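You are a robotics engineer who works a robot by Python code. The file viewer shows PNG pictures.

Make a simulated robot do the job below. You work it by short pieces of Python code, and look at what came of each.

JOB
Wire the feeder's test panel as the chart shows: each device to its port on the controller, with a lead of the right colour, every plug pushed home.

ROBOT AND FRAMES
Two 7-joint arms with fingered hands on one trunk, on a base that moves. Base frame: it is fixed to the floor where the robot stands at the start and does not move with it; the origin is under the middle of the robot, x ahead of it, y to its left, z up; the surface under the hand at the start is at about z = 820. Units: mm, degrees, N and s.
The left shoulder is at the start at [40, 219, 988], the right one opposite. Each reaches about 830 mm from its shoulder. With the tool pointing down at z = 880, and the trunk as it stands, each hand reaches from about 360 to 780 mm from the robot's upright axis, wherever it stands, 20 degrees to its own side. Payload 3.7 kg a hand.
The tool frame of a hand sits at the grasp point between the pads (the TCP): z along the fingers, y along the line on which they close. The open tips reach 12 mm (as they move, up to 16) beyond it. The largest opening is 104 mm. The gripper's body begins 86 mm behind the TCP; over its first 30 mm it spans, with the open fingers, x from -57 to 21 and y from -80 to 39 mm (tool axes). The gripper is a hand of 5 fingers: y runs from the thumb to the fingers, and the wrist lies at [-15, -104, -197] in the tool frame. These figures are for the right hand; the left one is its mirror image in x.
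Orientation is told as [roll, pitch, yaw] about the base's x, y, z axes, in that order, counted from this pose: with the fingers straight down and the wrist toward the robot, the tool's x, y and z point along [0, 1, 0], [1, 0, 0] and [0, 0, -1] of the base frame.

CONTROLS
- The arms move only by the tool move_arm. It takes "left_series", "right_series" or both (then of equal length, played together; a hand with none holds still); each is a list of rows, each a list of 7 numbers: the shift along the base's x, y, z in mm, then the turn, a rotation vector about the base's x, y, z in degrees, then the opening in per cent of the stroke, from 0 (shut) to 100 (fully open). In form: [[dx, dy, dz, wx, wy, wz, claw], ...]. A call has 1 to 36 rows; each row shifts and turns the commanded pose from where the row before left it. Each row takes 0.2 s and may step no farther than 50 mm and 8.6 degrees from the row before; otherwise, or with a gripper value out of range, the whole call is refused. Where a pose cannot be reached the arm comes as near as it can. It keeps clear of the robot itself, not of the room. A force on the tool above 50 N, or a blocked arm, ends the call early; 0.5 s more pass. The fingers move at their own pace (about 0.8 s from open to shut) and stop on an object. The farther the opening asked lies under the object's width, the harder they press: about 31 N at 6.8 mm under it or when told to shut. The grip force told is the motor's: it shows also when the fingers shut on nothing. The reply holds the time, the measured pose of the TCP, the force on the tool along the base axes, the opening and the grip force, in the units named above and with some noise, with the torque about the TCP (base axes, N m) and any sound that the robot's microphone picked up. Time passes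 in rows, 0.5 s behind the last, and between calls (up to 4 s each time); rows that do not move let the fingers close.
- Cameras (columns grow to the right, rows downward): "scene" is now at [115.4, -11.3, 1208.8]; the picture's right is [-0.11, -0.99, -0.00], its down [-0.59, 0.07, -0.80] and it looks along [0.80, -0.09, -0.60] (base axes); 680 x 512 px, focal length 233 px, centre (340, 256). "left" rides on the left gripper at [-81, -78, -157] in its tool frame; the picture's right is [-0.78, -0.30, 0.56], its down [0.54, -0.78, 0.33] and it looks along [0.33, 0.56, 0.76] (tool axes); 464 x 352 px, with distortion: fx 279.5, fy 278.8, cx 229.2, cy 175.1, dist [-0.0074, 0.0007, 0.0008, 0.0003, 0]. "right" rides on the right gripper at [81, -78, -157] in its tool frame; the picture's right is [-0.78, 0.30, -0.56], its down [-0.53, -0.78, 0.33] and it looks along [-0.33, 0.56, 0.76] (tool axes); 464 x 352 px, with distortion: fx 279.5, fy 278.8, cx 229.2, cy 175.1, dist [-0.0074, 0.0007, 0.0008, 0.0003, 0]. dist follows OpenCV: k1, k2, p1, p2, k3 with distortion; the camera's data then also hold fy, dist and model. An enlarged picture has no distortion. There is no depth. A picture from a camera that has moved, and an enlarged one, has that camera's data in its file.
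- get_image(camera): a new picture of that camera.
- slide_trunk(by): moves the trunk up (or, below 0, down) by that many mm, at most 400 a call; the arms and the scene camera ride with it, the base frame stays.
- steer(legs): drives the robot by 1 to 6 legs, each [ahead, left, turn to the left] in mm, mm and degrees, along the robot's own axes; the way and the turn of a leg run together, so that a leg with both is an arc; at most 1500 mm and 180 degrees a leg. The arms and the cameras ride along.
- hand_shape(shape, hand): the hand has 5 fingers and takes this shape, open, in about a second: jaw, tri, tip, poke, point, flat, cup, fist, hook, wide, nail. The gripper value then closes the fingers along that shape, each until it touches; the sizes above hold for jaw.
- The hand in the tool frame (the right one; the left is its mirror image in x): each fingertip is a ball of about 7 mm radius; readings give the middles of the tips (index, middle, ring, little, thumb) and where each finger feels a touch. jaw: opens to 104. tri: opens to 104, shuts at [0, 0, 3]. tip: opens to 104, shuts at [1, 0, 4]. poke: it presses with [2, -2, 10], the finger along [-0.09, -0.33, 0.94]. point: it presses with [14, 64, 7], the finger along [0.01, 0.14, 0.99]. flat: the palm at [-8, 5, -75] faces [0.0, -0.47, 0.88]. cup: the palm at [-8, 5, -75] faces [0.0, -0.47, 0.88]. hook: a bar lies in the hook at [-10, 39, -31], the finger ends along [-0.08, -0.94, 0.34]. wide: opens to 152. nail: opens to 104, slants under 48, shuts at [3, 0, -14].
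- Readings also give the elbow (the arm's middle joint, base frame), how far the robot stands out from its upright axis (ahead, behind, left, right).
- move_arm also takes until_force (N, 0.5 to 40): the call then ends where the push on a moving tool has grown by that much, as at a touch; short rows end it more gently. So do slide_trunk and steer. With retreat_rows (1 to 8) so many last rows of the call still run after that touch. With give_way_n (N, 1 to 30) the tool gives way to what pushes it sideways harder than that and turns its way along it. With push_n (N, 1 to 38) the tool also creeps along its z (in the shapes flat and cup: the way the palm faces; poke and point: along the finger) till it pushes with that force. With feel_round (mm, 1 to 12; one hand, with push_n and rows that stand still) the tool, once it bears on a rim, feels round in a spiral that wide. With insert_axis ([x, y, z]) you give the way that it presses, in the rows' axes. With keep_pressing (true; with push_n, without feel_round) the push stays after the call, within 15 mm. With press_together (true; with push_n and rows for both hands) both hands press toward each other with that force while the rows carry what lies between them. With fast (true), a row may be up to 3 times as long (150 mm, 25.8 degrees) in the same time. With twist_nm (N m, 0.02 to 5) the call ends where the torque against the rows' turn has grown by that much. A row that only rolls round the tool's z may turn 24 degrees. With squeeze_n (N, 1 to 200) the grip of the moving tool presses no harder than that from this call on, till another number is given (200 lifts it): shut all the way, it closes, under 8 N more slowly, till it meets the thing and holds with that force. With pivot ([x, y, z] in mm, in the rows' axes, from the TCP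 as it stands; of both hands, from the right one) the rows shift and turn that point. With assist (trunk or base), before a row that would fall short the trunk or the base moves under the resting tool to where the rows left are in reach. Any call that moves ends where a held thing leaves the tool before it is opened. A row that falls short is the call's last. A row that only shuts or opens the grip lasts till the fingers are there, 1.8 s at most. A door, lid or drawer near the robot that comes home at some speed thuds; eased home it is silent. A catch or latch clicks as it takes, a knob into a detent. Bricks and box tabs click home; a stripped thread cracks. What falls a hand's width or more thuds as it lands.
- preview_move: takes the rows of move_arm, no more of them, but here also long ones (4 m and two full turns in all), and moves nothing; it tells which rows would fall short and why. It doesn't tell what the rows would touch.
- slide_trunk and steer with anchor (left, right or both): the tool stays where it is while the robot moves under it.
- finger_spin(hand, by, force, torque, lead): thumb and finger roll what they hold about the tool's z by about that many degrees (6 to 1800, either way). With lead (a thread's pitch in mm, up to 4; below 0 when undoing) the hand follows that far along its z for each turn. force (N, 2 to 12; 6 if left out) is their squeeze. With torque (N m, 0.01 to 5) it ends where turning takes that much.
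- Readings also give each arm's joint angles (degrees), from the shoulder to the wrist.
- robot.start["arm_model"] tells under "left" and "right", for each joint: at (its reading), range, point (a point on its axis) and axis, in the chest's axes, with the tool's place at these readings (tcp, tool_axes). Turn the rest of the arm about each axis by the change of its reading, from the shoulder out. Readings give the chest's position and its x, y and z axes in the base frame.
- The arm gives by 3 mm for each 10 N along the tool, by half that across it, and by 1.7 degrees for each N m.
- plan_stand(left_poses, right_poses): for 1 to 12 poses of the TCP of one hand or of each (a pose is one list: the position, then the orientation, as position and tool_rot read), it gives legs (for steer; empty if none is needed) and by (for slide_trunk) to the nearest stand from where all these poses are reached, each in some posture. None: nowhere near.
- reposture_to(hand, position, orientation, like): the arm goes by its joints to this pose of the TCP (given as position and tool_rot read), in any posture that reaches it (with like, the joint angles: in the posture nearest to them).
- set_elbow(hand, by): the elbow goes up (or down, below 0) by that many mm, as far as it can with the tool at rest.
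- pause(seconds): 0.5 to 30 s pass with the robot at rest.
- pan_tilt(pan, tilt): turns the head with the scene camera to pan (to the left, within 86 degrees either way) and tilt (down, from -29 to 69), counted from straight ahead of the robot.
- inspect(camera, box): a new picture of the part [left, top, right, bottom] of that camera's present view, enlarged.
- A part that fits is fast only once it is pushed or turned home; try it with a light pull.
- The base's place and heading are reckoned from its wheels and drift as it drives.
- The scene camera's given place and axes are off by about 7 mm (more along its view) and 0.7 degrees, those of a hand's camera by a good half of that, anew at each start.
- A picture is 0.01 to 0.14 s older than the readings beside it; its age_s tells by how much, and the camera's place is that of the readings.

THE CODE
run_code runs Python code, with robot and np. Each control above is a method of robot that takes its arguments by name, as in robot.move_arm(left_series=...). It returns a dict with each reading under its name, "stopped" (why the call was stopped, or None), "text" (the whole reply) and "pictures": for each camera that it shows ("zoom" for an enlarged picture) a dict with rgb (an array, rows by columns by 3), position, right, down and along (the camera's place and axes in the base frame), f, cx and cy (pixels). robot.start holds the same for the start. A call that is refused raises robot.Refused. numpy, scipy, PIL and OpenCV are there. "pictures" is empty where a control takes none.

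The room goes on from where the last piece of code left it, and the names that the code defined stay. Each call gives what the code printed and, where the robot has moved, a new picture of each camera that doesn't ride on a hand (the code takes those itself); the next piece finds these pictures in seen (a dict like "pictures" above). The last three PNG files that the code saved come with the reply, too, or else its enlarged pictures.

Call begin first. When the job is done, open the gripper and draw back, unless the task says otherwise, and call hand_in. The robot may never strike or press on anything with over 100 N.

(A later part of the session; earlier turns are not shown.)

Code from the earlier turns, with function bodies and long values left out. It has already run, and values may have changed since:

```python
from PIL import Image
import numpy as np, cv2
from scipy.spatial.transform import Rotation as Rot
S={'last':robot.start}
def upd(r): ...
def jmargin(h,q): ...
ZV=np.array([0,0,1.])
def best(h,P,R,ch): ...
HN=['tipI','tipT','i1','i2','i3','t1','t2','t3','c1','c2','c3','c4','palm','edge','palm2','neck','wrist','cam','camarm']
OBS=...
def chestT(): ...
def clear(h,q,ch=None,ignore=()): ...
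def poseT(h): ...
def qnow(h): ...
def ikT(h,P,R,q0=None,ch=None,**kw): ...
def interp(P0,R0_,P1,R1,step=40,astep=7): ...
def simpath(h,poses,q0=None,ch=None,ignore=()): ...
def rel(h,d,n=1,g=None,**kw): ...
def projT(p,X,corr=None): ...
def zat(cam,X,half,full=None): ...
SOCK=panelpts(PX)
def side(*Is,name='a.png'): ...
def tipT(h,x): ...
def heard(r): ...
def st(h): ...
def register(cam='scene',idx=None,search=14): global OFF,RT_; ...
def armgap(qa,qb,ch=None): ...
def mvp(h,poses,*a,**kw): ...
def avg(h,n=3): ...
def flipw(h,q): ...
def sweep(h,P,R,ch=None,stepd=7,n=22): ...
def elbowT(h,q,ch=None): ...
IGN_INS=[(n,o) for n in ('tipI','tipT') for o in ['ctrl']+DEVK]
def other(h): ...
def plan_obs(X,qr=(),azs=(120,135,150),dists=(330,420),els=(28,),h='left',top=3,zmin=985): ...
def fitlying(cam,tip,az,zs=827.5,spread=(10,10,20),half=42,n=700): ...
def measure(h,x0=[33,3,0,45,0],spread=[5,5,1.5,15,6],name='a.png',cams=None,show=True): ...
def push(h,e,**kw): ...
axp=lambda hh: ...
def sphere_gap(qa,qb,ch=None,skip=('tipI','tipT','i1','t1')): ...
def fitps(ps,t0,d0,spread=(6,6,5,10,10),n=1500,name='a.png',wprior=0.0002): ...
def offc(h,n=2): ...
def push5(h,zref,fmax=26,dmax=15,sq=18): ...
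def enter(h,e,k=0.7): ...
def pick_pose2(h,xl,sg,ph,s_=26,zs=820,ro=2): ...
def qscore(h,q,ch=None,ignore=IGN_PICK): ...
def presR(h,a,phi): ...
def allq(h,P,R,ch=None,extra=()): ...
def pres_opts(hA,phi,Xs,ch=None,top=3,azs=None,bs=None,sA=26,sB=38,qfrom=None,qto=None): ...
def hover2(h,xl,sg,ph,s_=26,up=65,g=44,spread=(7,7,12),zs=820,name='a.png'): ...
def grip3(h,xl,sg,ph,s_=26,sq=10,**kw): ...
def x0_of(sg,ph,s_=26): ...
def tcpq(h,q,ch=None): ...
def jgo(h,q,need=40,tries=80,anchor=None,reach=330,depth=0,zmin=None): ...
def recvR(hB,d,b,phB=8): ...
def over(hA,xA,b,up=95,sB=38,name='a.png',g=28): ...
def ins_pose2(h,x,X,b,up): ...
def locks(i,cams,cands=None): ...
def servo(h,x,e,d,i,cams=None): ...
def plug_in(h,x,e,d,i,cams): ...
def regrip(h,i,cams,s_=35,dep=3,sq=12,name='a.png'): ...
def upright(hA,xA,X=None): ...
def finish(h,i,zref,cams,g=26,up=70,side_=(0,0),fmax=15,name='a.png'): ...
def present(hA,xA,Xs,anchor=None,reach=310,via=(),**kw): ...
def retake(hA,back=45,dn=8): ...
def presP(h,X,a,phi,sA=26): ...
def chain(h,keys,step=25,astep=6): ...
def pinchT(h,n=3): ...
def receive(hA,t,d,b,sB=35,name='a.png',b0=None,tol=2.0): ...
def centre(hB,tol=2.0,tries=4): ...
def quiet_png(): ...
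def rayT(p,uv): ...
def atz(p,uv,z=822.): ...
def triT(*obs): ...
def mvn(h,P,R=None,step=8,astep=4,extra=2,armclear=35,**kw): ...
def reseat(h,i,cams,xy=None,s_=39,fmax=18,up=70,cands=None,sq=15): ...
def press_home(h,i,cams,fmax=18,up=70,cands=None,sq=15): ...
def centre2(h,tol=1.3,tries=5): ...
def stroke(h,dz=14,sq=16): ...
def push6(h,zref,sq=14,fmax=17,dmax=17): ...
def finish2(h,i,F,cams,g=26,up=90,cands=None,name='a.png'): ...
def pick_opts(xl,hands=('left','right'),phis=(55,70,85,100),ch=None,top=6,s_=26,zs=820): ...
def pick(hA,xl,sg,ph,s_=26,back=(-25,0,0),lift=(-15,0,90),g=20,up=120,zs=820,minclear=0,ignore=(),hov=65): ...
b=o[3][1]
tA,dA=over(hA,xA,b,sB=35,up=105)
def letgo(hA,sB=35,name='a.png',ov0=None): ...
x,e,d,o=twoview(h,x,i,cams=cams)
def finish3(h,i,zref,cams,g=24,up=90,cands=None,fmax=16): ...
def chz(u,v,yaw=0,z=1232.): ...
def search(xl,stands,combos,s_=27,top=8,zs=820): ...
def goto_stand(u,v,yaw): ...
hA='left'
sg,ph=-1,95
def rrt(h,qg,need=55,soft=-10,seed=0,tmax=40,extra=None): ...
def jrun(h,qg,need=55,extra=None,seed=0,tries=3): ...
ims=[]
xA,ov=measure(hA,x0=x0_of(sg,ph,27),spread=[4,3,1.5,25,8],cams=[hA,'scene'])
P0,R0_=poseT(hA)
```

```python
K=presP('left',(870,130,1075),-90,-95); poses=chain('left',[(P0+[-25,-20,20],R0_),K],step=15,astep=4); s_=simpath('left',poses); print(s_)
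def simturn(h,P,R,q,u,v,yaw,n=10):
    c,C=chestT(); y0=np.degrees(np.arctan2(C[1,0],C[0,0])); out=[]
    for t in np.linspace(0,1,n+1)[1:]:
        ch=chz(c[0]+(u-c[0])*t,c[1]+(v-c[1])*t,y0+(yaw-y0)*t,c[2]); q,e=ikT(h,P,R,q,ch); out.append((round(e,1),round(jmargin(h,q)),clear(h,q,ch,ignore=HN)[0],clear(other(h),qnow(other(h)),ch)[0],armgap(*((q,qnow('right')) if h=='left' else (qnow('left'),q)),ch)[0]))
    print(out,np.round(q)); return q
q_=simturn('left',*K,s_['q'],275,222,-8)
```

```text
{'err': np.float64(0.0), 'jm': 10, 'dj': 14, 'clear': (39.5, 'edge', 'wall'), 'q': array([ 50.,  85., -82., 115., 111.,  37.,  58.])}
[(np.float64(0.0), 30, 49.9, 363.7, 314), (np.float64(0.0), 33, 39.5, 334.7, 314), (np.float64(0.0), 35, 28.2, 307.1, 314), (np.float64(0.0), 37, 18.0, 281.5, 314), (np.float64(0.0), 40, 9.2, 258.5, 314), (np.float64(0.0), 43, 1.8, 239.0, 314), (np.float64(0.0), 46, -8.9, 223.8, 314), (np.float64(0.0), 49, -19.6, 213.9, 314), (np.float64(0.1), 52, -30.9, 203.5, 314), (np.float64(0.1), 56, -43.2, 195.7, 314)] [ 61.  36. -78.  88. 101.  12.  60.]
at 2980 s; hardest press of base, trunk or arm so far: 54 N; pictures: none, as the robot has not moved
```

```python
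for a_ in (-75,-90):
    K=presP('left',(870,110,1075),a_,-95); qs=sweep('left',*K); seen=[]; print('a',a_)
    for q in sorted(qs,key=lambda q:(q[5]>0,q[2])):
        if any(np.abs(q-k).max()<22 for k in seen): continue
        seen.append(q); qq=q; cm=[]
        for t in np.linspace(0,1,6):
            ch=chz(275,222,-40.6+32*t); qq,e=ikT('left',*K,qq,ch); cm.append(clear('left',qq,ch,ignore=HN)[0] if e<1 else -99)
        print(np.round(q).astype(int),round(jmargin('left',q)),np.round(elbowT('left',q,chestT())),cm,np.round(qq).astype(int))
```

```text
a -75
[  57   77  -89  123  -44  -58 -149] 21 [ 704.  545. 1183.] [49.8, 33.1, 16.4, 3.6, -10.8, -24.3] [  67   32  -89   96  -39  -39 -157]
[  37   76  -66  123  -44  -54 -153] 19 [ 693.  552. 1161.] [32.8, 1.7, -22.5, -37.1, -53.2, -64.7] [  57   31  -77   96  -37  -33 -168]
[  17   72  -43  123  -43  -49 -160] 12 [ 676.  559. 1130.] [5.2, -32.0, -29.1, -38.0, -50.0, -65.9] [  57   31  -76   96  -37  -33 -169]
[ -4  50  -9 123 -31 -33 169] 3 [ 608.  543. 1025.] [-53.8, -51.4, -46.8, -55.8, -67.3, -64.8] [ 39  23 -50  96 -20 -23 154]
[ -5  38   0 123 -17 -28 145] 21 [571. 513. 981.] [-54.9, -55.2, -59.5, -67.2, -68.6, -62.5] [ 34  18 -42  96  -9 -21 136]
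[ -5  27   6 123   0 -26 121] 21 [541. 478. 952.] [-72.7, -72.2, -68.4, -62.0, -55.4, -50.1] [ 29  13 -33  96   4 -21 115]
[ -3  17  12 123  16 -28  97] 21 [515. 436. 931.] [-50.0, -48.3, -44.5, -38.8, -31.7, -23.4] [ 25   5 -25  96  19 -23  91]
[  0   6  19 123  31 -33  73] 21 [488. 379. 918.] [-6.9, -4.1, -0.0, 3.7, 7.8, 12.3] [ 21  -5 -14  96  32 -28  66]
[ 10 -13  33 123  42 -47  45] 10 [460. 274. 928.] [16.4, 23.7, 31.4, 38.6, 38.9, 43.4] [ 20 -20   1  96  39 -38  41]
[ 57  77 -89 123 136  58  31] 21 [ 704.  545. 1183.] [49.8, 33.1, 16.4, 3.6, -10.8, -24.3] [ 67  32 -89  96 141  39  23]
[ 37  76 -66 123 136  54  27] 21 [ 693.  552. 1161.] [32.9, 1.7, -22.5, -37.5, -57.8, -72.8] [ 55  31 -73  96 144  32   8]
[ 17  72 -43 123 137  49  20] 21 [ 676.  559. 1130.] [5.3, -35.5, -51.8, -47.5, -59.6, -71.8] [ 47  28 -62  96 149  27  -6]
[ -1  58 -17 123 143  39   2] 21 [ 634.  556. 1062.] [-58.4, -55.4, -48.5, -51.9, -63.8, -67.8] [ 41  25 -54  96 156  24 -19]
[ -5  41  -2 123 158  29 -27] 6 [582. 524. 993.] [-49.6, -50.0, -53.9, -60.2, -69.7, -64.8] [ 38  22 -49  96 161  23 -28]
[  -2   15   13  123 -161   28  -87] 3 [510. 427. 928.] [-45.1, -41.9, -36.9, -31.4, -24.7, -16.9] [  24    3  -22   96 -157   24  -96]
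[   2    1   22  123 -146   36 -114] 18 [480. 356. 917.] [-6.6, -3.1, 2.2, 9.1, 17.3, 26.7] [  21   -9  -10   96 -145   31 -122]
[  13  -18   38  123 -137   51 -141] 5 [456. 245. 938.] [39.4, 45.3, 38.4, 38.6, 38.9, 43.4] [  20  -20    1   96 -141   38 -139]
a -90
[ 107   76 -144  115  -63  -48 -119] 3 [ 712.  539. 1242.] [88.0, 93.3, 92.3, 87.5, 80.6, 72.5] [  95   26 -130   88  -63  -43 -102]
[  87   80 -121  115  -64  -43 -123] 26 [ 703.  553. 1219.] [73.7, 72.3, 68.0, 61.7, 52.2, 41.6] [  85   32 -114   88  -68  -33 -110]
[  66   81  -98  115  -64  -39 -125] 29 [ 696.  560. 1203.] [63.1, 51.5, 37.7, 26.0, 15.3, -2.0] [  71   34  -93   88  -72  -21 -119]
[  45   81  -74  115  -64  -36 -128] 29 [ 689.  566. 1188.] [53.4, 26.2, 3.3, -13.1, -36.0, -62.6] [  57   33  -72   88  -68   -9 -136]
[  25   79  -51  115  -64  -32 -131] 29 [ 680.  571. 1170.] [37.9, -3.3, -29.2, -44.1, -59.7, -72.7] [  52   31  -64   88  -52   -5 -157]
[   6   74  -29  115  -62  -26 -138] 29 [ 665.  575. 1139.] [10.0, -32.2, -45.6, -48.9, -59.5, -72.7] [  51   30  -62   88  -42   -4 -168]
[  -5   62   -9  115  -47  -14 -161] 11 [ 633.  570. 1078.] [-45.3, -50.1, -49.2, -48.8, -59.5, -72.7] [  51   30  -62   88  -41   -4 -169]
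[ -6  55  -3 115 -23 -10 169] 3 [ 616.  560. 1048.] [-53.3, -53.0, -48.7, -49.3, -59.8, -72.5] [ 49  30 -59  88 -15  -3 163]
[ -6  51   0 115  -1  -9 144] 28 [ 606.  553. 1032.] [-52.0, -51.8, -47.7, -50.2, -60.3, -72.4] [ 48  29 -58  88   6  -3 140]
[ -6  48   3 115  20 -10 121] 29 [ 598.  544. 1018.] [-50.3, -49.9, -46.0, -51.8, -61.3, -72.0] [ 47  29 -56  88  28  -3 117]
[ -6  43   6 115  40 -12  98] 29 [ 586.  531. 1001.] [-47.9, -47.2, -49.8, -55.4, -63.7, -71.2] [ 45  27 -53  88  53  -5  91]
[ -4  34  11 115  57 -19  75] 29 [566. 501. 972.] [-57.6, -58.3, -61.9, -67.9, -70.0, -60.9] [ 36  18 -35  88  72 -17  57]
[ 107   76 -144  115  117   48   61] 3 [ 712.  539. 1242.] [88.0, 93.3, 92.3, 87.5, 80.6, 72.5] [  95   26 -130   88  117   43   78]
[  87   80 -121  115  116   43   57] 26 [ 703.  553. 1219.] [73.7, 72.3, 68.0, 61.7, 52.3, 41.6] [  85   32 -114   88  112   33   70]
[ 66  81 -98 115 116  39  55] 29 [ 696.  560. 1203.] [63.2, 51.5, 37.8, 26.1, 15.4, -2.0] [ 71  34 -93  88 108  21  61]
[ 45  81 -74 115 116  36  52] 29 [ 689.  566. 1188.] [53.5, 26.2, 3.3, -13.1, -36.0, -62.7] [ 57  33 -72  88 112   9  44]
[ 25  79 -51 115 116  32  49] 29 [ 680.  571. 1170.] [38.0, -3.3, -29.2, -44.1, -59.8, -72.7] [ 52  31 -64  88 128   5  23]
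[  6  74 -29 115 118  26  42] 29 [ 665.  575. 1139.] [10.0, -32.2, -45.6, -48.9, -59.5, -72.7] [ 51  30 -62  88 138   4  12]
[ -5  62  -9 115 133  14  19] 29 [ 633.  570. 1078.] [-45.4, -50.1, -49.3, -48.8, -59.5, -72.7] [ 50  30 -61  88 145   3   4]
[ -6  56  -4 115 152  10  -5] 12 [ 619.  562. 1053.] [-53.6, -53.3, -48.9, -49.1, -59.7, -72.6] [ 49  30 -60  88 160   3 -12]
[  -6   48    2  115 -161    9  -57] 3 [ 598.  545. 1019.] [-50.4, -50.0, -46.1, -51.7, -61.2, -72.1] [  47   29  -56   88 -153    3  -61]
[  -6   43    6  115 -140   12  -82] 24 [ 586.  531. 1001.] [-47.9, -47.2, -49.8, -55.4, -63.7, -71.2] [  45   27  -53   88 -127    5  -89]
[  -4   34   11  115 -123   19 -105] 29 [566. 501. 972.] [-57.6, -58.3, -61.9, -68.0, -69.9, -61.0] [  36   18  -35   88 -108   17 -123]
at 2980 s; hardest press of base, trunk or arm so far: 54 N; pictures: none, as the robot has not moved
```

```python
def ins_eval(h_,i_,b_,ch):
    R=recvR(h_,-ZV,b_); P=SOCK[i_]+ZV*26-R@[0,0,3.4]; qs=sweep(h_,P,R,ch,stepd=12,n=12)
    sc=[(min(clear(h_,q,ch,ignore=HN)[0],clear(h_,q,ch,ignore=[k for k in OBS if k!='sign'])[0]),jmargin(h_,q)) for q in qs if jmargin(h_,q)>12]
    return int(max(s_[0] for s_ in sc)) if sc else None
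for st_ in ((240,20,0),(265,110,0),(275,180,0)):
    ch=chz(*st_); print(st_)
    for i_,nm in ((12,'dev4'),(1,'X2'),(10,'dev2'),(0,'X1'),(9,'dev1'),(2,'X3')):
        print('  ',nm,'L',[ins_eval('left',i_,b_,ch) for b_ in (-60,-30,0)],'R',[ins_eval('right',i_,b_,ch) for b_ in (40,70,100)])
```

```text
(240, 20, 0)
   dev4 L [103, 97, 120] R [None, None, None]
   X2 L [35, 66, 87] R [None, None, None]
   dev2 L [81, 79, 111] R [None, None, None]
   X1 L [-11, 30, 71] R [None, None, None]
   dev1 L [44, 43, 63] R [None, None, None]
   X3 L [65, 82, 103] R [None, 129, 124]
(265, 110, 0)
   dev4 L [92, 89, 142] R [142, 130, 113]
   X2 L [37, 45, 61] R [107, 129, 124]
   dev2 L [53, 50, 48] R [None, None, None]
   X1 L [-11, 30, 44] R [None, 116, 112]
   dev1 L [36, 21, 43] R [None, None, None]
   X3 L [41, 59, 87] R [142, 129, 124]
(275, 180, 0)
   dev4 L [82, 94, 138] R [142, 130, 113]
   X2 L [35, 34, 58] R [107, 129, 124]
   dev2 L [54, 39, 69] R [87, 141, None]
   X1 L [-12, 30, 33] R [61, 116, 112]
   dev1 L [46, 30, 22] R [None, None, None]
   X3 L [39, 61, 91] R [142, 129, 124]
at 2980 s; hardest press of base, trunk or arm so far: 54 N; pictures: none, as the robot has not moved
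```

```python
K=presP('left',(870,130,1075),-90,-95); poses=chain('left',[(P0+[-25,-20,20],R0_),K],step=15,astep=4); mvp('left',poses,extra=2,force=True)
r=upd(robot.set_elbow(hand='left',by=60)); st('left'); print(clear('left',qnow('left'),ignore=HN),avg('left',1),offc('left',1))
q_=simturn('left',*poseT('left'),qnow('left'),265,110,0)
```

```text
sim err 0.0 jm 10 dj 14 (39.5, 'edge', 'wall') [ 50  85 -82 115 111  37  58]
left T [ 869.8  132.5 1100.7] F [ 0.1  0.  -0.7] w 9.5 gf 12.4 q [ 48  84 -79 116 111  38  58] clr (57.4, 'fore', 'sign') []
left T [ 869.6  131.8 1104.4] F [-0.2  1.1  0.1] w 9.5 gf 12.3 q [ 108   82 -144  116  112   45   63] clr (76.4, 'fore', 'sign') []
(76.4, 'fore', 'sign') w 9.5 gf 12.0 tips [[-1.4, 13.0, 4.2], [-1.2, -12.0, 2.8]] touch [[-0.6, 8.4, 4.1], [-1.2, -5.3, 2.8]] [ 2.4  0.  -0.2]
[(np.float64(0.0), 4, 78.9, 357.2, 314), (np.float64(0.0), 5, 78.7, 322.0, 314), (np.float64(0.0), 6, 77.4, 288.1, 314), (np.float64(0.0), 8, 75.2, 256.0, 314), (np.float64(0.0), 9, 72.6, 226.4, 314), (np.float64(0.0), 10, 69.8, 200.1, 314), (np.float64(0.0), 11, 66.7, 178.3, 314), (np.float64(0.0), 12, 63.7, 162.4, 314), (np.float64(0.0), 13, 61.3, 145.4, 314), (np.float64(0.0), 13, 60.1, 132.0, 314)] [  96.   30. -134.   81.   92.   44.  103.]
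at 2991 s; hardest press of base, trunk or arm so far: 54 N; pictures: scene
```

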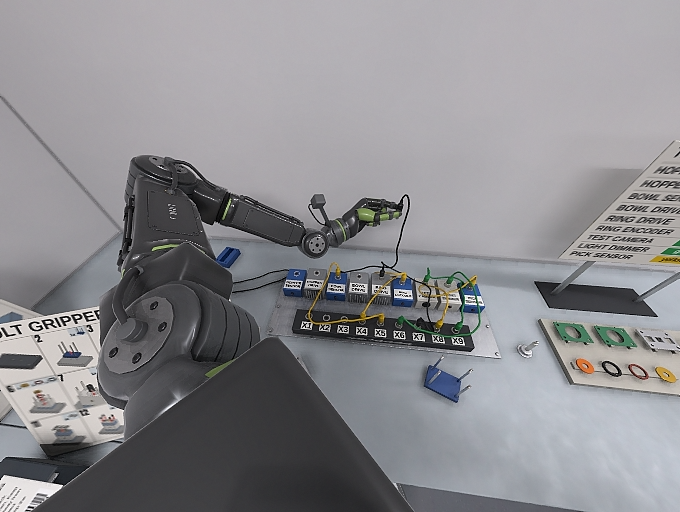

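```python
def adrive(h,du,dv,turn=0):
    c,C=chestT(); d=C.T@np.array([du,dv,0.])
    r=upd(robot.steer(legs=[[float(d[0]),float(d[1]),float(turn)]],anchor=h)); c,C=chestT()
    cl=clear(h,qnow(h),ignore=HN); print(r['stopped'],heard(r),'chest',c,round(np.degrees(np.arctan2(C[1,0],C[0,0]))),'tcp',poseT(h)[0],np.round(qnow(h)).astype(int),cl,r[h+'_grip_width']); return cl[0]
for leg in ((-8,-56,0),(-7,-56,0),(0,0,10),(0,0,10),(0,0,10),(0,0,10.6)):
    cl=adrive('left',*leg)
    if cl<52:
        upd(robot.set_elbow(hand='left',by=80)); cl=clear('left',qnow('left'),ignore=HN)[0]; print('  elbow up',cl,np.round(qnow('left')))
        if cl<45: break
upd(robot.pan_tilt(pan=0,tilt=45)); register(); print(offc('left',2))
Image.fromarray(zat('scene',np.array([870,280,900.]),230)['rgb']).save('a.png')
```

```text
None [] chest [ 266.9  164.9 1233.3] -41 tcp [ 869.2  131.9 1104.3] [ 108   94 -140  114   97   34   74] (45.5, 'fore', 'sign') 9.5
  elbow up 74.2 [-14.  98. -26. 115. 101.  46.  76.]
None [] chest [ 257.5  110.5 1232.2] -41 tcp [ 868.3  131.7 1104.4] [-13 108 -39 111  95  58  90] (98.2, 'fore', 'sign') 9.5
None [] chest [ 257.5  111.  1232.2] -31 tcp [ 868.1  130.4 1104.4] [ -2  78 -20 107  69  20  96] (-8.0, 'fore', 'sign') 9.5
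  elbow up 48.2 [ 104.   83. -138.  106.   87.   37.   88.]
None [] chest [ 258.8  110.8 1235.5] -21 tcp [ 867.6  130.  1103.5] [ 102   63 -138  100   93   42   90] (59.4, 'fore', 'sign') 9.5
None [] chest [ 260.   110.2 1236.2] -11 tcp [ 867.3  128.7 1105.1] [  97   48 -132   92   93   41   95] (57.5, 'fore', 'sign') 9.5
None [] chest [ 260.5  110.1 1236.2] -1 tcp [ 868.9  125.3 1107.5] [  95   31 -130   81   89   40  104] (57.5, 'fore', 'sign') 9.5
register n 5 shift [-0.9  3.6] rot 0.31 res 0.11
[ 0.2  0.  -0.4]
at 3014 s; hardest press of base, trunk or arm so far: 54 N; pictures: scene, a.png
```

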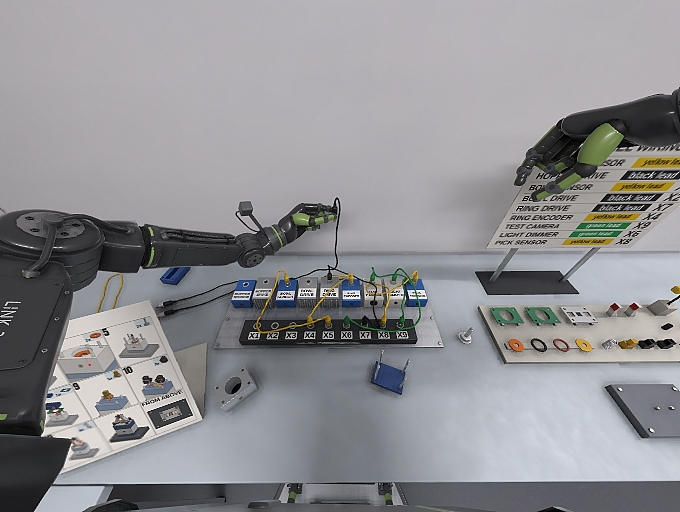

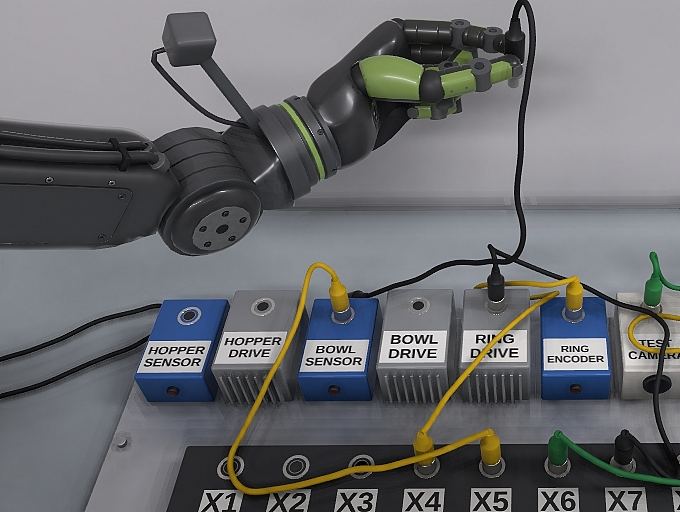

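```python
def signcheck(bR=(478,418.5),yaw=20,name=None):
    p2=zat('scene',np.array([560,450,822.]),150); im=p2['rgb'].copy(); Rz=Rot.from_euler('z',yaw,degrees=True).as_matrix(); bb=np.array([*bR,820.])
    for X in (bb,bb+Rz@[193,0,0],bb+Rz@[0,100,0]):
        u=projT(p2,X[None])[0]; cv2.circle(im,(int(u[0]),int(u[1])),4,(255,0,0),1)
    return im,p2
im,_=signcheck(); pr=zat('right',np.array([885,290,830.]),130); side(im,pr['rgb'],name='a.png')
print(S['last']['text'][-120:])
```

```text
1], [0.0026, -0.0013, 1.0]]
head pan, tilt: [0.1, 45.1]
hardest press of base, trunk or arm so far: 54 N
stops so far: 1
at 3014 s; hardest press of base, trunk or arm so far: 54 N; pictures: a.png
```

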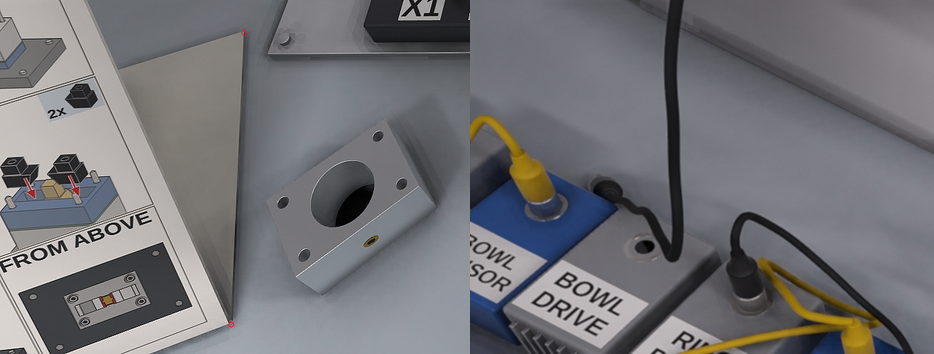

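```python
P0,R0_=poseT('left')
mvn('left',(925,160,1140),R0_,step=12,extra=0); mvn('left',(935,230,1270),R0_,step=12,extra=5); st('left')
p=zat('scene',np.array([900,240,900.]),200); pr=zat('right',np.array([900,240,900.]),200); side(p['rgb'],pr['rgb'],name='a.png'); print(offc('left',1),p['rgb'].shape,pr['rgb'].shape)
```

```text
left T [ 933.4  229.5 1269. ] F [-0.6  1.  -0.3] w 9.5 gf 12.0 q [ 111   36 -131   65   57   39  150] clr (23.7, 'i2', 'wall') []
[-0.2  0.  -1. ] (512, 680, 3) (354, 464, 3)
at 3023 s; hardest press of base, trunk or arm so far: 54 N; pictures: scene, a.png
```

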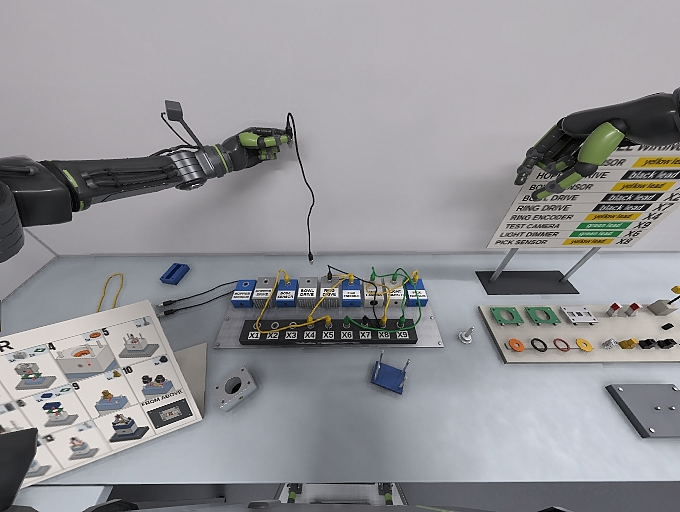

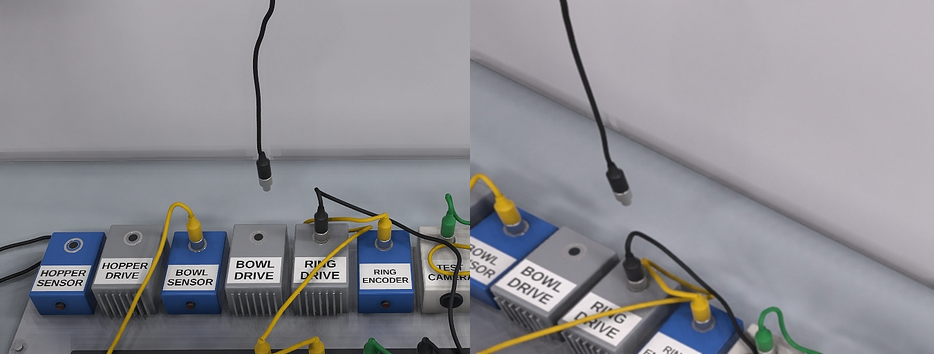

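```python
Xt=triT((p,(385,275)),(pr,(157,204))); print(Xt)
P0,R0_=poseT('left'); dz=822-Xt[2]; dv=315-Xt[1]; du=float(np.clip(920-Xt[0],-30,8))
mvn('left',P0+[du,dv,0],R0_,step=10,extra=6); mvn('left',P0+[du,dv,dz-3],R0_,step=8,extra=2); st('left')
mvn('left',P0+[du,dv-35,dz-28],R0_,step=8,extra=0); mvn('left',P0+[du-10,dv-110,dz-90],R0_,step=10,extra=1); st('left')
Image.fromarray(zat('scene',np.array([890,260,900.]),200)['rgb']).save('a.png')
```

```text
[899.2 208.2 880.9]
left T [ 942.9  335.8 1208.5] F [-0.3 -0.  -0.2] w 9.5 gf 11.5 q [  98   40 -127   47   45   55  158] clr (14.0, 'i2', 'wall') []
left T [ 931.2  226.  1117.8] F [ 0.1 -0.1  1.3] w 9.5 gf 12.1 q [  88   35 -119   58   55   44  138] clr (26.5, 'i2', 'wall') []
at 3035 s; hardest press of base, trunk or arm so far: 54 N; pictures: scene, a.png
```

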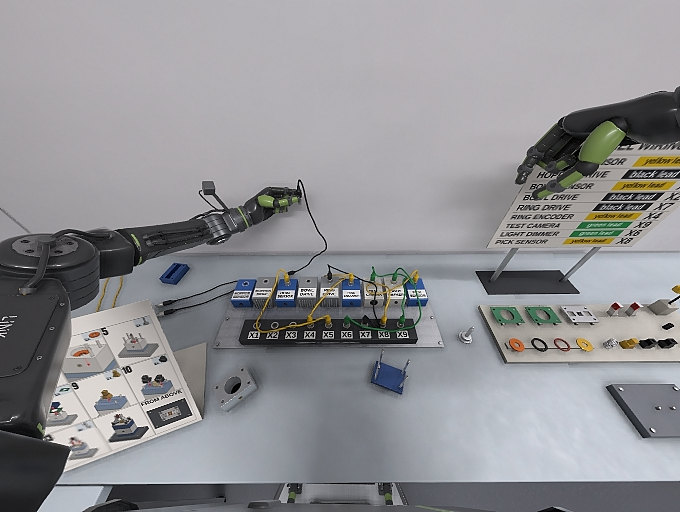

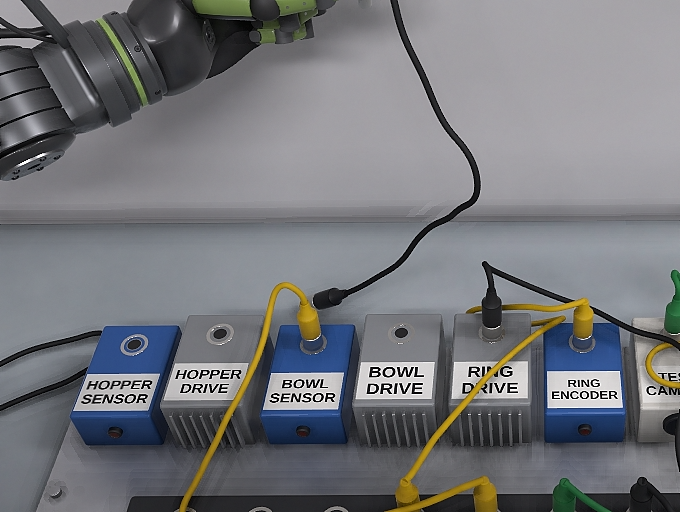

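```python
K=presP('left',(850,160,1040),-98,-95); mvn('left',*K,step=12); st('left')
xA,ov=measure(hA,x0=[27,-3.4,0,-98,0],spread=[4,3,1.5,18,8],cams=[hA,'scene'],name=None); t,d=tipT(hA,xA); print(t,d,offc(hA,2))
for b_ in (35,50,65,80,95,110):
    R=recvR('right',d,b_); P=t-d*35-R@[0.5,0,3.4]; qs=allq('right',P,R,chestT()); up_=allq('right',P+ZV*150,R,chestT())
    if qs: q=max(qs,key=lambda q:qscore('right',q,chestT(),())); print(b_,np.round(q).astype(int),round(jmargin('right',q)),sphere_gap(qnow('left'),q),len(up_))
b=65
tA,dA=over(hA,xA,b,sB=35,up=100); print(tA,dA)
```

```text
Traceback (most recent call last):
  File "code435", line 1, in <module>
    K=presP('left',(850,160,1040),-98,-95); mvn('left',*K,step=12); st('left')
                                            ~~~^^^^^^^^^^^^^^^^^^^
RuntimeError: arm too near (-0.9, 'fore', 'sign')
at 3035 s; hardest press of base, trunk or arm so far: 54 N; pictures: none, as the robot has not moved
```

```python
st('left')
for X_,a_,ph_ in (((860,130,1070),-90,-90),((860,130,1060),-90,-80),((850,120,1050),-80,-85),((840,120,1060),-70,-85),((860,100,1050),-90,-85)):
    K=presP('left',X_,a_,ph_); s_=simpath('left',chain('left',[K],step=15)); qs=[q for q in sweep('left',*K) if jmargin('left',q)>6]
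    print(X_,a_,ph_,s_['jm'],clear('left',s_['q'],ignore=HN),'best',max(clear('left',q,ignore=HN)[0] for q in qs))
```

```text
left T [ 931.2  226.  1117.8] F [ 0.1 -0.1  1.3] w 9.5 gf 12.1 q [  88   35 -119   58   55   44  138] clr (26.5, 'i2', 'wall') []
(860, 130, 1070) -90 -90 29 (11.2, 'fore', 'sign') best 81.7
(860, 130, 1060) -90 -80 28 (30.8, 'fore', 'sign') best 80.2
(850, 120, 1050) -80 -85 29 (-5.5, 'fore', 'sign') best 58.3
(840, 120, 1060) -70 -85 17 (22.6, 'fore', 'sign') best 88.6
(860, 100, 1050) -90 -85 29 (5.9, 'fore', 'sign') best 71.3
at 3035 s; hardest press of base, trunk or arm so far: 54 N; pictures: none, as the robot has not moved
```

```python
def safemove(h,P,R,need=45,seg=45,**kw):
    """straight move in short pieces; raises the elbow when the arm would come near something"""
    Pc,Rc=poseT(h); poses=interp(Pc,Rc,np.array(P,float),R,seg,12)
    for k,(Pk,Rk) in enumerate(poses):
        for t_ in range(2):
            q=ikT(h,Pk,Rk,qnow(h))[0]; c=clear(h,q,ignore=HN)
            if c[0]>=need or c[1] not in ('fore','upper') or c[2] not in ('sign','signleg'): break
            upd(robot.set_elbow(hand=h,by=50)); print('  elbow up',np.round(qnow(h)).astype(int),clear(h,qnow(h),ignore=HN))
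        mvn(h,Pk,Rk,step=12,extra=2 if k==len(poses)-1 else 0,armclear=need-15,**kw)
    st(h)
K=presP('left',(860,130,1060),-90,-85); safemove('left',*K,need=55)
xA,ov=measure(hA,x0=[27,-3.4,0,-98,0],spread=[4,3,1.5,18,8],cams=[hA,'scene'],name=None); t,d=tipT(hA,xA); print(t,d,offc(hA,2))
for b_ in (35,50,65,80,95,110):
    R=recvR('right',d,b_); P=t-d*35-R@[0.5,0,3.4]; qs=allq('right',P,R,chestT()); up_=allq('right',P+ZV*140,R,chestT())
    if qs: q=max(qs,key=lambda q:qscore('right',q,chestT(),())); print(b_,np.round(q).astype(int),round(jmargin('right',q)),sphere_gap(qnow('left'),q),len(up_))
b=65
tA,dA=over(hA,xA,b,sB=35,up=95); print(tA,dA)
```

```text
elbow up [  96   29 -142   58   76   53  132] (68.3, 'fore', 'sign')
  elbow up [ 103   28 -146   78   90   46  110] (76.3, 'fore', 'sign')
left T [ 864.2  133.  1083.4] F [ 1.   0.2 -0.3] w 9.5 gf 12.2 q [ 101   30 -138   84   92   37   98] clr (71.6, 'fore', 'sign') []
inhand [ 23.8  -6.8   2.  -98.6   3.4] 1.21 w 9.5 gf 12.2
[ 867.7  132.1 1058.7] [ 0.1  0.2 -1. ] [-0.6  0.  -0.7]
35 [ 77  19 -64  83  57 -65  24] 42 (25, 'c1', 'tipI') 3
50 [ 75  20 -60  80  67 -61   2] 43 (23, 'c1', 'tipI') 3
65 [ 75  19 -57  74  79 -61 -21] 42 (22, 'c1', 'tipI') 3
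80 [ 75  17 -55  66  89 -66 -43] 40 (23, 'c1', 'tipI') 3
95 [ 77  13 -53  56  97 -74 -64] 36 (25, 'c1', 'tipI') 3
110 [ 81   7 -53  41 102 -83 -84] 30 (28, 'c1', 'tipI') 3
right T [ 864.8  123.1 1241.3] F [ 0.9  0.7 -0.4] w 30.3 gf 0.0 q [102  20 -76  65 104 -61 -20] clr (94.6, 'c3', 'wall') []
plug [ 865.3  134.3 1061.8] [  7.  24. -97.] sc 0.56
[ 865.3  134.3 1061.8] [ 0.1  0.2 -1. ]
at 3048 s; hardest press of base, trunk or arm so far: 54 N; pictures: scene, a.png
```

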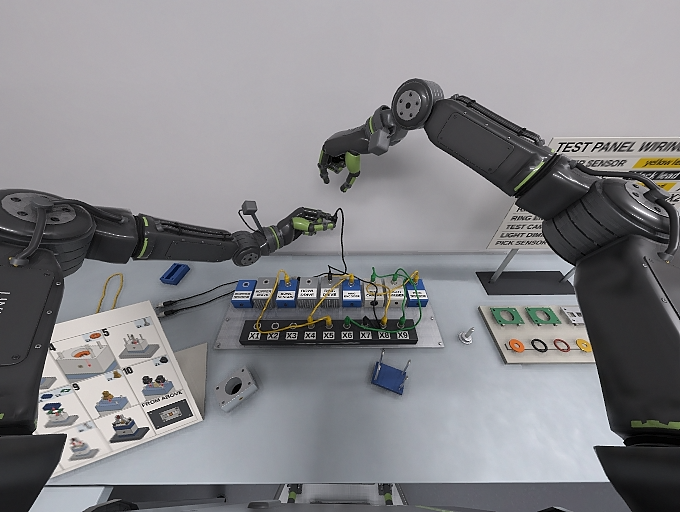

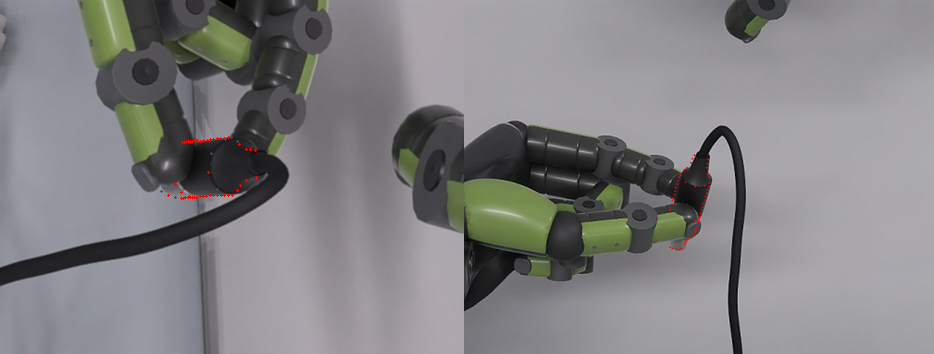

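```python
b=50
x=receive(hA,tA,dA,b,sB=34,b0=30); h='right'; print(offc(h,1))
```

```text
axis shift [0.4 0.8 0.2] sA 23.4
plug [ 871.8  132.1 1062.1] [ 21.  16. -97.] sc 0.49
  corr [0.6 0.8 0.2] kin [ 1.8 -0.7 -0.1] cam [-0.9  0.4  0.2]
  try 0 off None w 14.3 gf 3.9 tips [[0.8, 9.2, 4.5], [-0.2, -20.5, 3.3]] touch None
  A: w 9.3 gf 11.7 tips [[-1.4, 13.0, 4.2], [0.2, -11.1, 3.2]] touch [[-0.6, 8.7, 2.9], [0.0, -5.4, 3.1]]
None
at 3073 s; hardest press of base, trunk or arm so far: 54 N; pictures: scene, a.png
```

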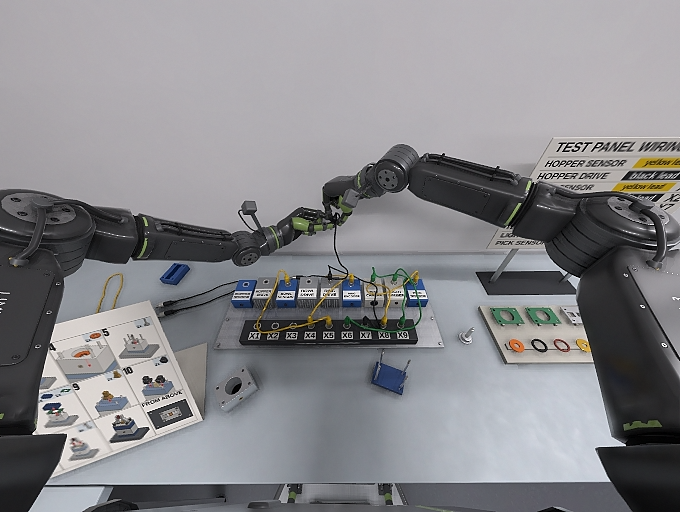

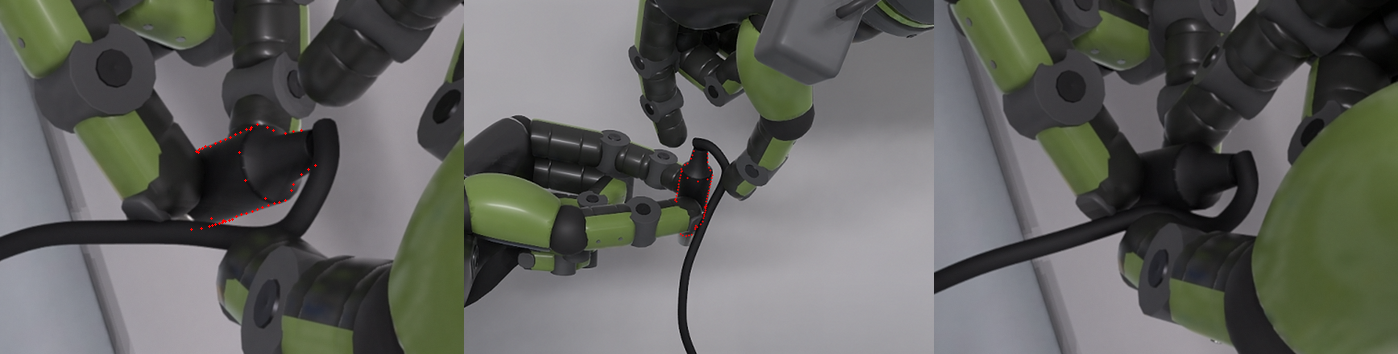

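```python
rel('right',[0,0,0],g=34); Pr,Rr=poseT('right'); rel('right',-Rr[:,2]*65,n=6); rel('right',[0,0,0],n=2)
xA,ov=measure(hA,x0=[24,-3.4,0,-100,0],spread=[4,3,1.5,18,8],cams=[hA,'scene','right']); t,d=tipT(hA,xA); print(t,d,offc(hA,2))
```

```text
inhand [ 25.6  -7.4   5.3 -98.5   2.1] 1.82 w 9.3 gf 11.8
[ 869.1  134.5 1058. ] [ 0.   0.2 -1. ] [ 0.4 -0.   0. ]
at 3080 s; hardest press of base, trunk or arm so far: 54 N; pictures: scene, a.png
```

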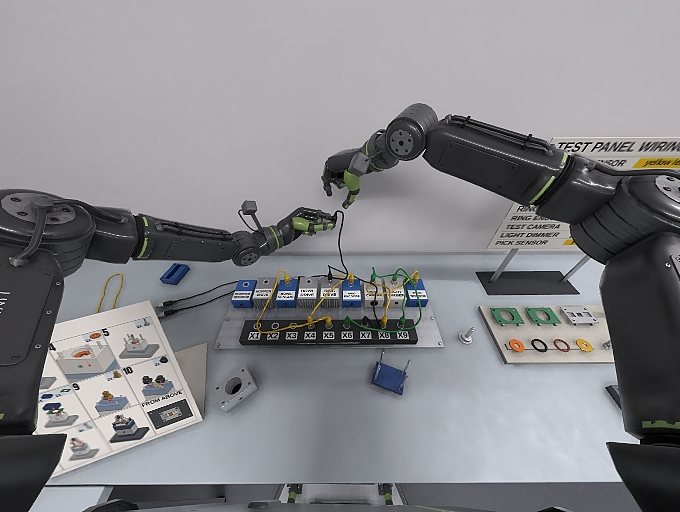

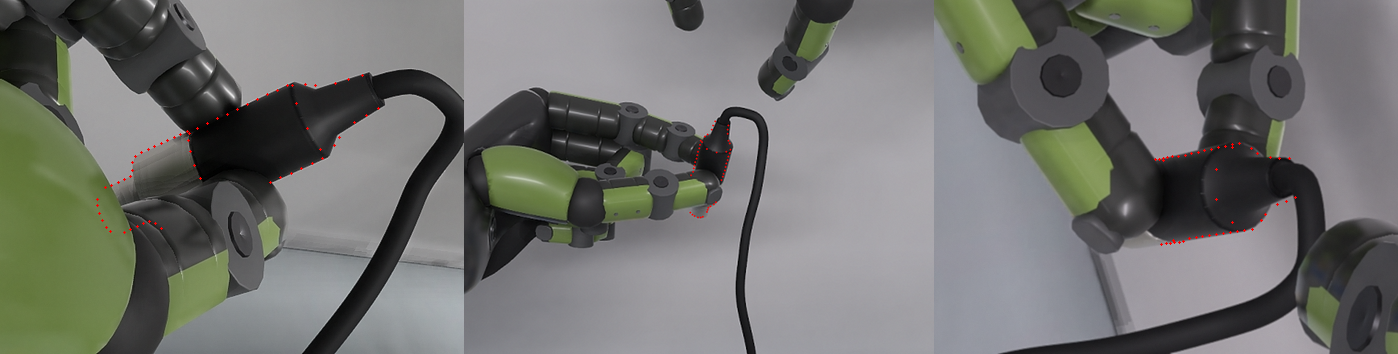

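```python
b=112; R=recvR('right',d,b); P=t-d*35-R@[0.5,0,3.4]
print(simpath('right',chain('right',[(P-d*65,R),(P,R)])))
mvn('right',P-d*62,R,astep=6,g=26)
x=receive(hA,t,d,b,sB=34); h='right'; print(offc(h,1))
```

```text
{'err': np.float64(0.0), 'jm': 29, 'dj': 11, 'clear': (64.0, 'fore', 'wall'), 'q': array([ 87.,   7., -71.,  34., 121., -81., -91.])}
  axis shift [-4.6  4.1  0.8] sA 26.8
plug [ 866.2  133.4 1060.5] [  8.  23. -97.] sc 0.45
  corr [-2.6 -0.3 -0.2] kin [-0.7  2.8  0.1] cam [-0.  -1.5 -2.8]
  try 0 off [2.7 0.  0.8] w 7.0 gf 3.7 tips [[0.7, 11.0, 5.2], [0.3, -13.8, 2.7]] touch [[1.4, 6.8, 4.3], [1.1, -9.6, 3.4]]
  try 1 off [0.4 0.  1.4] w 11.1 gf 4.3 tips [[1.9, 9.2, 5.1], [-0.1, -16.1, 1.9]] touch [[2.1, 7.8, 5.5], [0.4, -9.7, 1.5]]
   held [0.5 0.  1.3] w 9.4 gf 9.7 tips [[1.9, 9.2, 5.1], [-0.4, -14.2, 1.7]] touch [[1.3, 7.5, 5.9], [0.9, -8.9, 2.3]]
  alone w 9.2 gf 10.3 tips [[1.9, 8.6, 5.0], [1.3, -15.2, 2.0]] touch [[1.1, 4.4, 5.5], [2.3, -9.8, 2.4]]
inhand [37.3  1.5 -0.2  6.4 -2.6] 0.98 w 9.2 gf 10.3
[-0.6  0.   2.4]
at 3106 s; hardest press of base, trunk or arm so far: 54 N; pictures: scene, a.png
```

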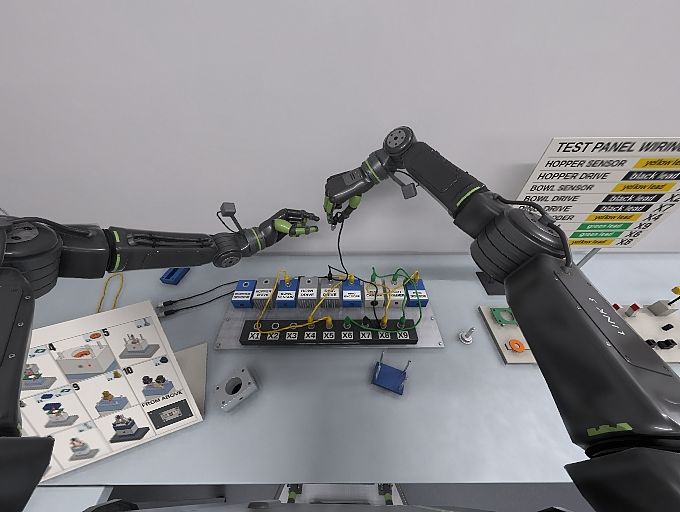

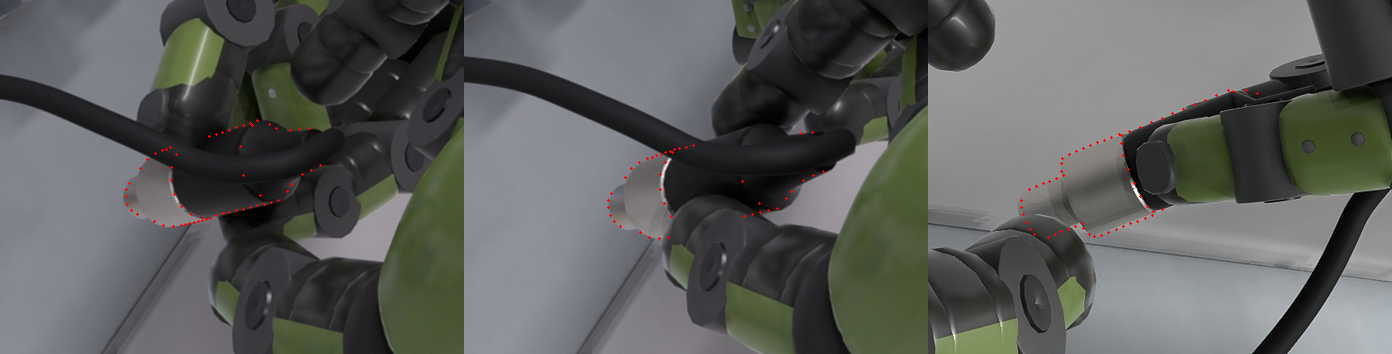

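```python
i=12; cams=('right','left','scene')
Pi,Ri=ins_pose2(h,x,SOCK[i],60,14); qi,e_=ikT(h,Pi,Ri,qnow(h)); print(Pi,np.round(qi).astype(int),e_,jmargin(h,qi),clear(h,qi,ignore=IGN_INS))
ARCHV=[-200,350]
ob=plan_obs(SOCK[i],[qi,qnow(h)],azs=(100,115,130,140),dists=(380,450,520),els=(30,40),h='left',top=8)
```

```text
[830.7 211.  929.6] [  84    6 -104   67   80  -35    5] 0.0002452507501587211 28.95599119514644 (33.7, 't1', 'plug13')
191 (140, 450, 40, 60, 25) [ 738.5  378.8 1092.7] [ 75  84 -76 116 115 -30 -55] ((74.7, 'neck', 'sign'), 144) 999
191 (140, 450, 40, 60, 25) [ 738.5  378.8 1092.7] [ 76  84 -77 116 115 -29 -55] ((74.7, 'neck', 'sign'), 144) 999
190 (115, 450, 40, 120, 8) [ 775.4  377.9 1074.5] [  77   64  -67   95  112  -74 -125] ((86.0, 'cam', 'sign'), 133) 134
190 (115, 450, 40, 120, 8) [ 775.4  377.9 1074.5] [  78   64  -69   95  113  -74 -125] ((86.0, 'cam', 'sign'), 133) 134
189 (130, 520, 40, 90, 25) [ 720.7  398.1 1159.3] [ 79  83 -66 107 133 -57 -97] ((103.4, 'cam', 'sign'), 176) 999
189 (130, 520, 40, 90, 25) [ 720.7  398.1 1159.3] [ 80  83 -67 107 133 -57 -97] ((103.4, 'cam', 'sign'), 176) 999
189 (115, 520, 40, 90, 25) [ 773.1  420.5 1159.3] [  70   64  -47   79  130  -85 -111] ((83.3, 'fore', 'sign'), 208) 999
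188 (115, 520, 40, 90, 25) [ 773.1  420.5 1159.3] [  68   64  -45   79  129  -85 -110] ((80.5, 'fore', 'sign'), 208) 999
at 3106 s; hardest press of base, trunk or arm so far: 54 N; pictures: none, as the robot has not moved
```

```python
Pl,Rl=poseT('left'); safemove('left',Pl+[-10,60,30],Rl,need=55)
OBS['hang']=(np.array([850,140,980.]),np.array([45,45,110.]),np.eye(3))
try:
    qg=flipw('left',ob[3][8]); print(np.round(qg)); jrun('left',qg,need=55)
finally: OBS.pop('hang')
print(offc(h,2)); Image.fromarray(zat('left',np.array([850,180,930.]),170)['rgb']).save('a.png')
```

```text
elbow up [ 103   33 -144   84   88   42  104] (54.8, 'fore', 'sign')
  elbow up [ 103   33 -144   84   88   42  104] (54.5, 'fore', 'sign')
  elbow up [ 106   38 -144   85   82   42  108] (49.3, 'fore', 'sign')
  elbow up [ 106   38 -144   85   82   42  108] (49.3, 'fore', 'sign')
left T [ 851.2  239.  1109.4] F [-0.4  0.4  0.1] w 23.6 gf 0.0 q [ 108   43 -144   86   74   41  114] clr (47.9, 'fore', 'sign') []
[ 78.  64. -69.  95. -67.  74.  55.]
  path [[93, 56, -95, 70, 13, 49, 54], [78, 64, -69, 95, -67, 74, 55]]
  differs 28 [103.  65. -97.  95. -56.  68.  52.] (89.3, 'cam', 'sign')
  path [[78, 64, -69, 95, -67, 74, 55]]
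  differs 29 [100.  66. -98.  96. -58.  65.  50.] (65.1, 'cam', 'sign')
left T [ 774.9  378.1 1050.1] F [-0.2  1.4  0.5] w 23.5 gf 0.0 q [100  66 -98  96 -58  65  50] clr (65.1, 'cam', 'sign') []
[-0.1  0.   0.7]
at 3119 s; hardest press of base, trunk or arm so far: 54 N; pictures: scene, a.png
```

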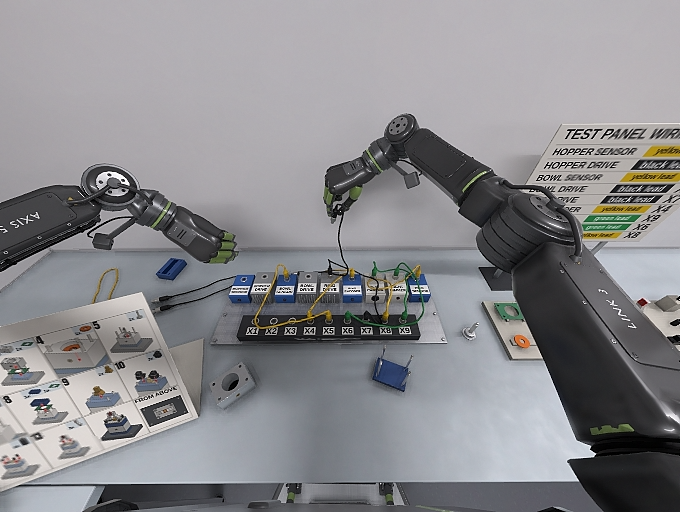

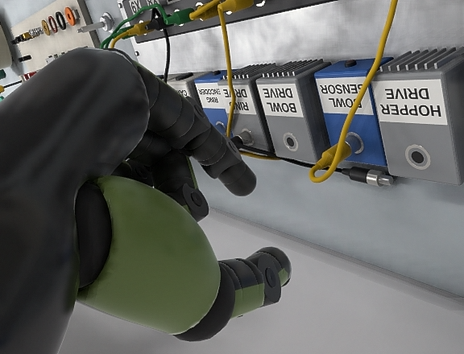

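```python
print(chestT()[0])
xs,ov=fitlying('left',(880,335),95,spread=(20,20,20),half=50); side(ov,zat('left',np.array([850,160,900.]),110)['rgb'],zat('scene',np.array([850,160,930.]),140)['rgb'],name='a.png'); print(OBS['dev1'],OBS['dev2'],OBS['plate'])
```

```text
[ 260.9  114.2 1210.6]
lying [893.6 315.   78.7] 0.26
(array([808.5, 344.3, 849.4]), array([41.5, 28. , 29.4]), array([[1., 0., 0.],
       [0., 1., 0.],
       [0., 0., 1.]])) (array([809. , 277.2, 843.3]), array([41.5, 28. , 23.3]), array([[1., 0., 0.],
       [0., 1., 0.],
       [0., 0., 1.]])) (array([751. , 139. , 822.8]), array([110. , 311. ,   2.8]), array([[1., 0., 0.],
       [0., 1., 0.],
       [0., 0., 1.]]))
at 3119 s; hardest press of base, trunk or arm so far: 54 N; pictures: a.png
```

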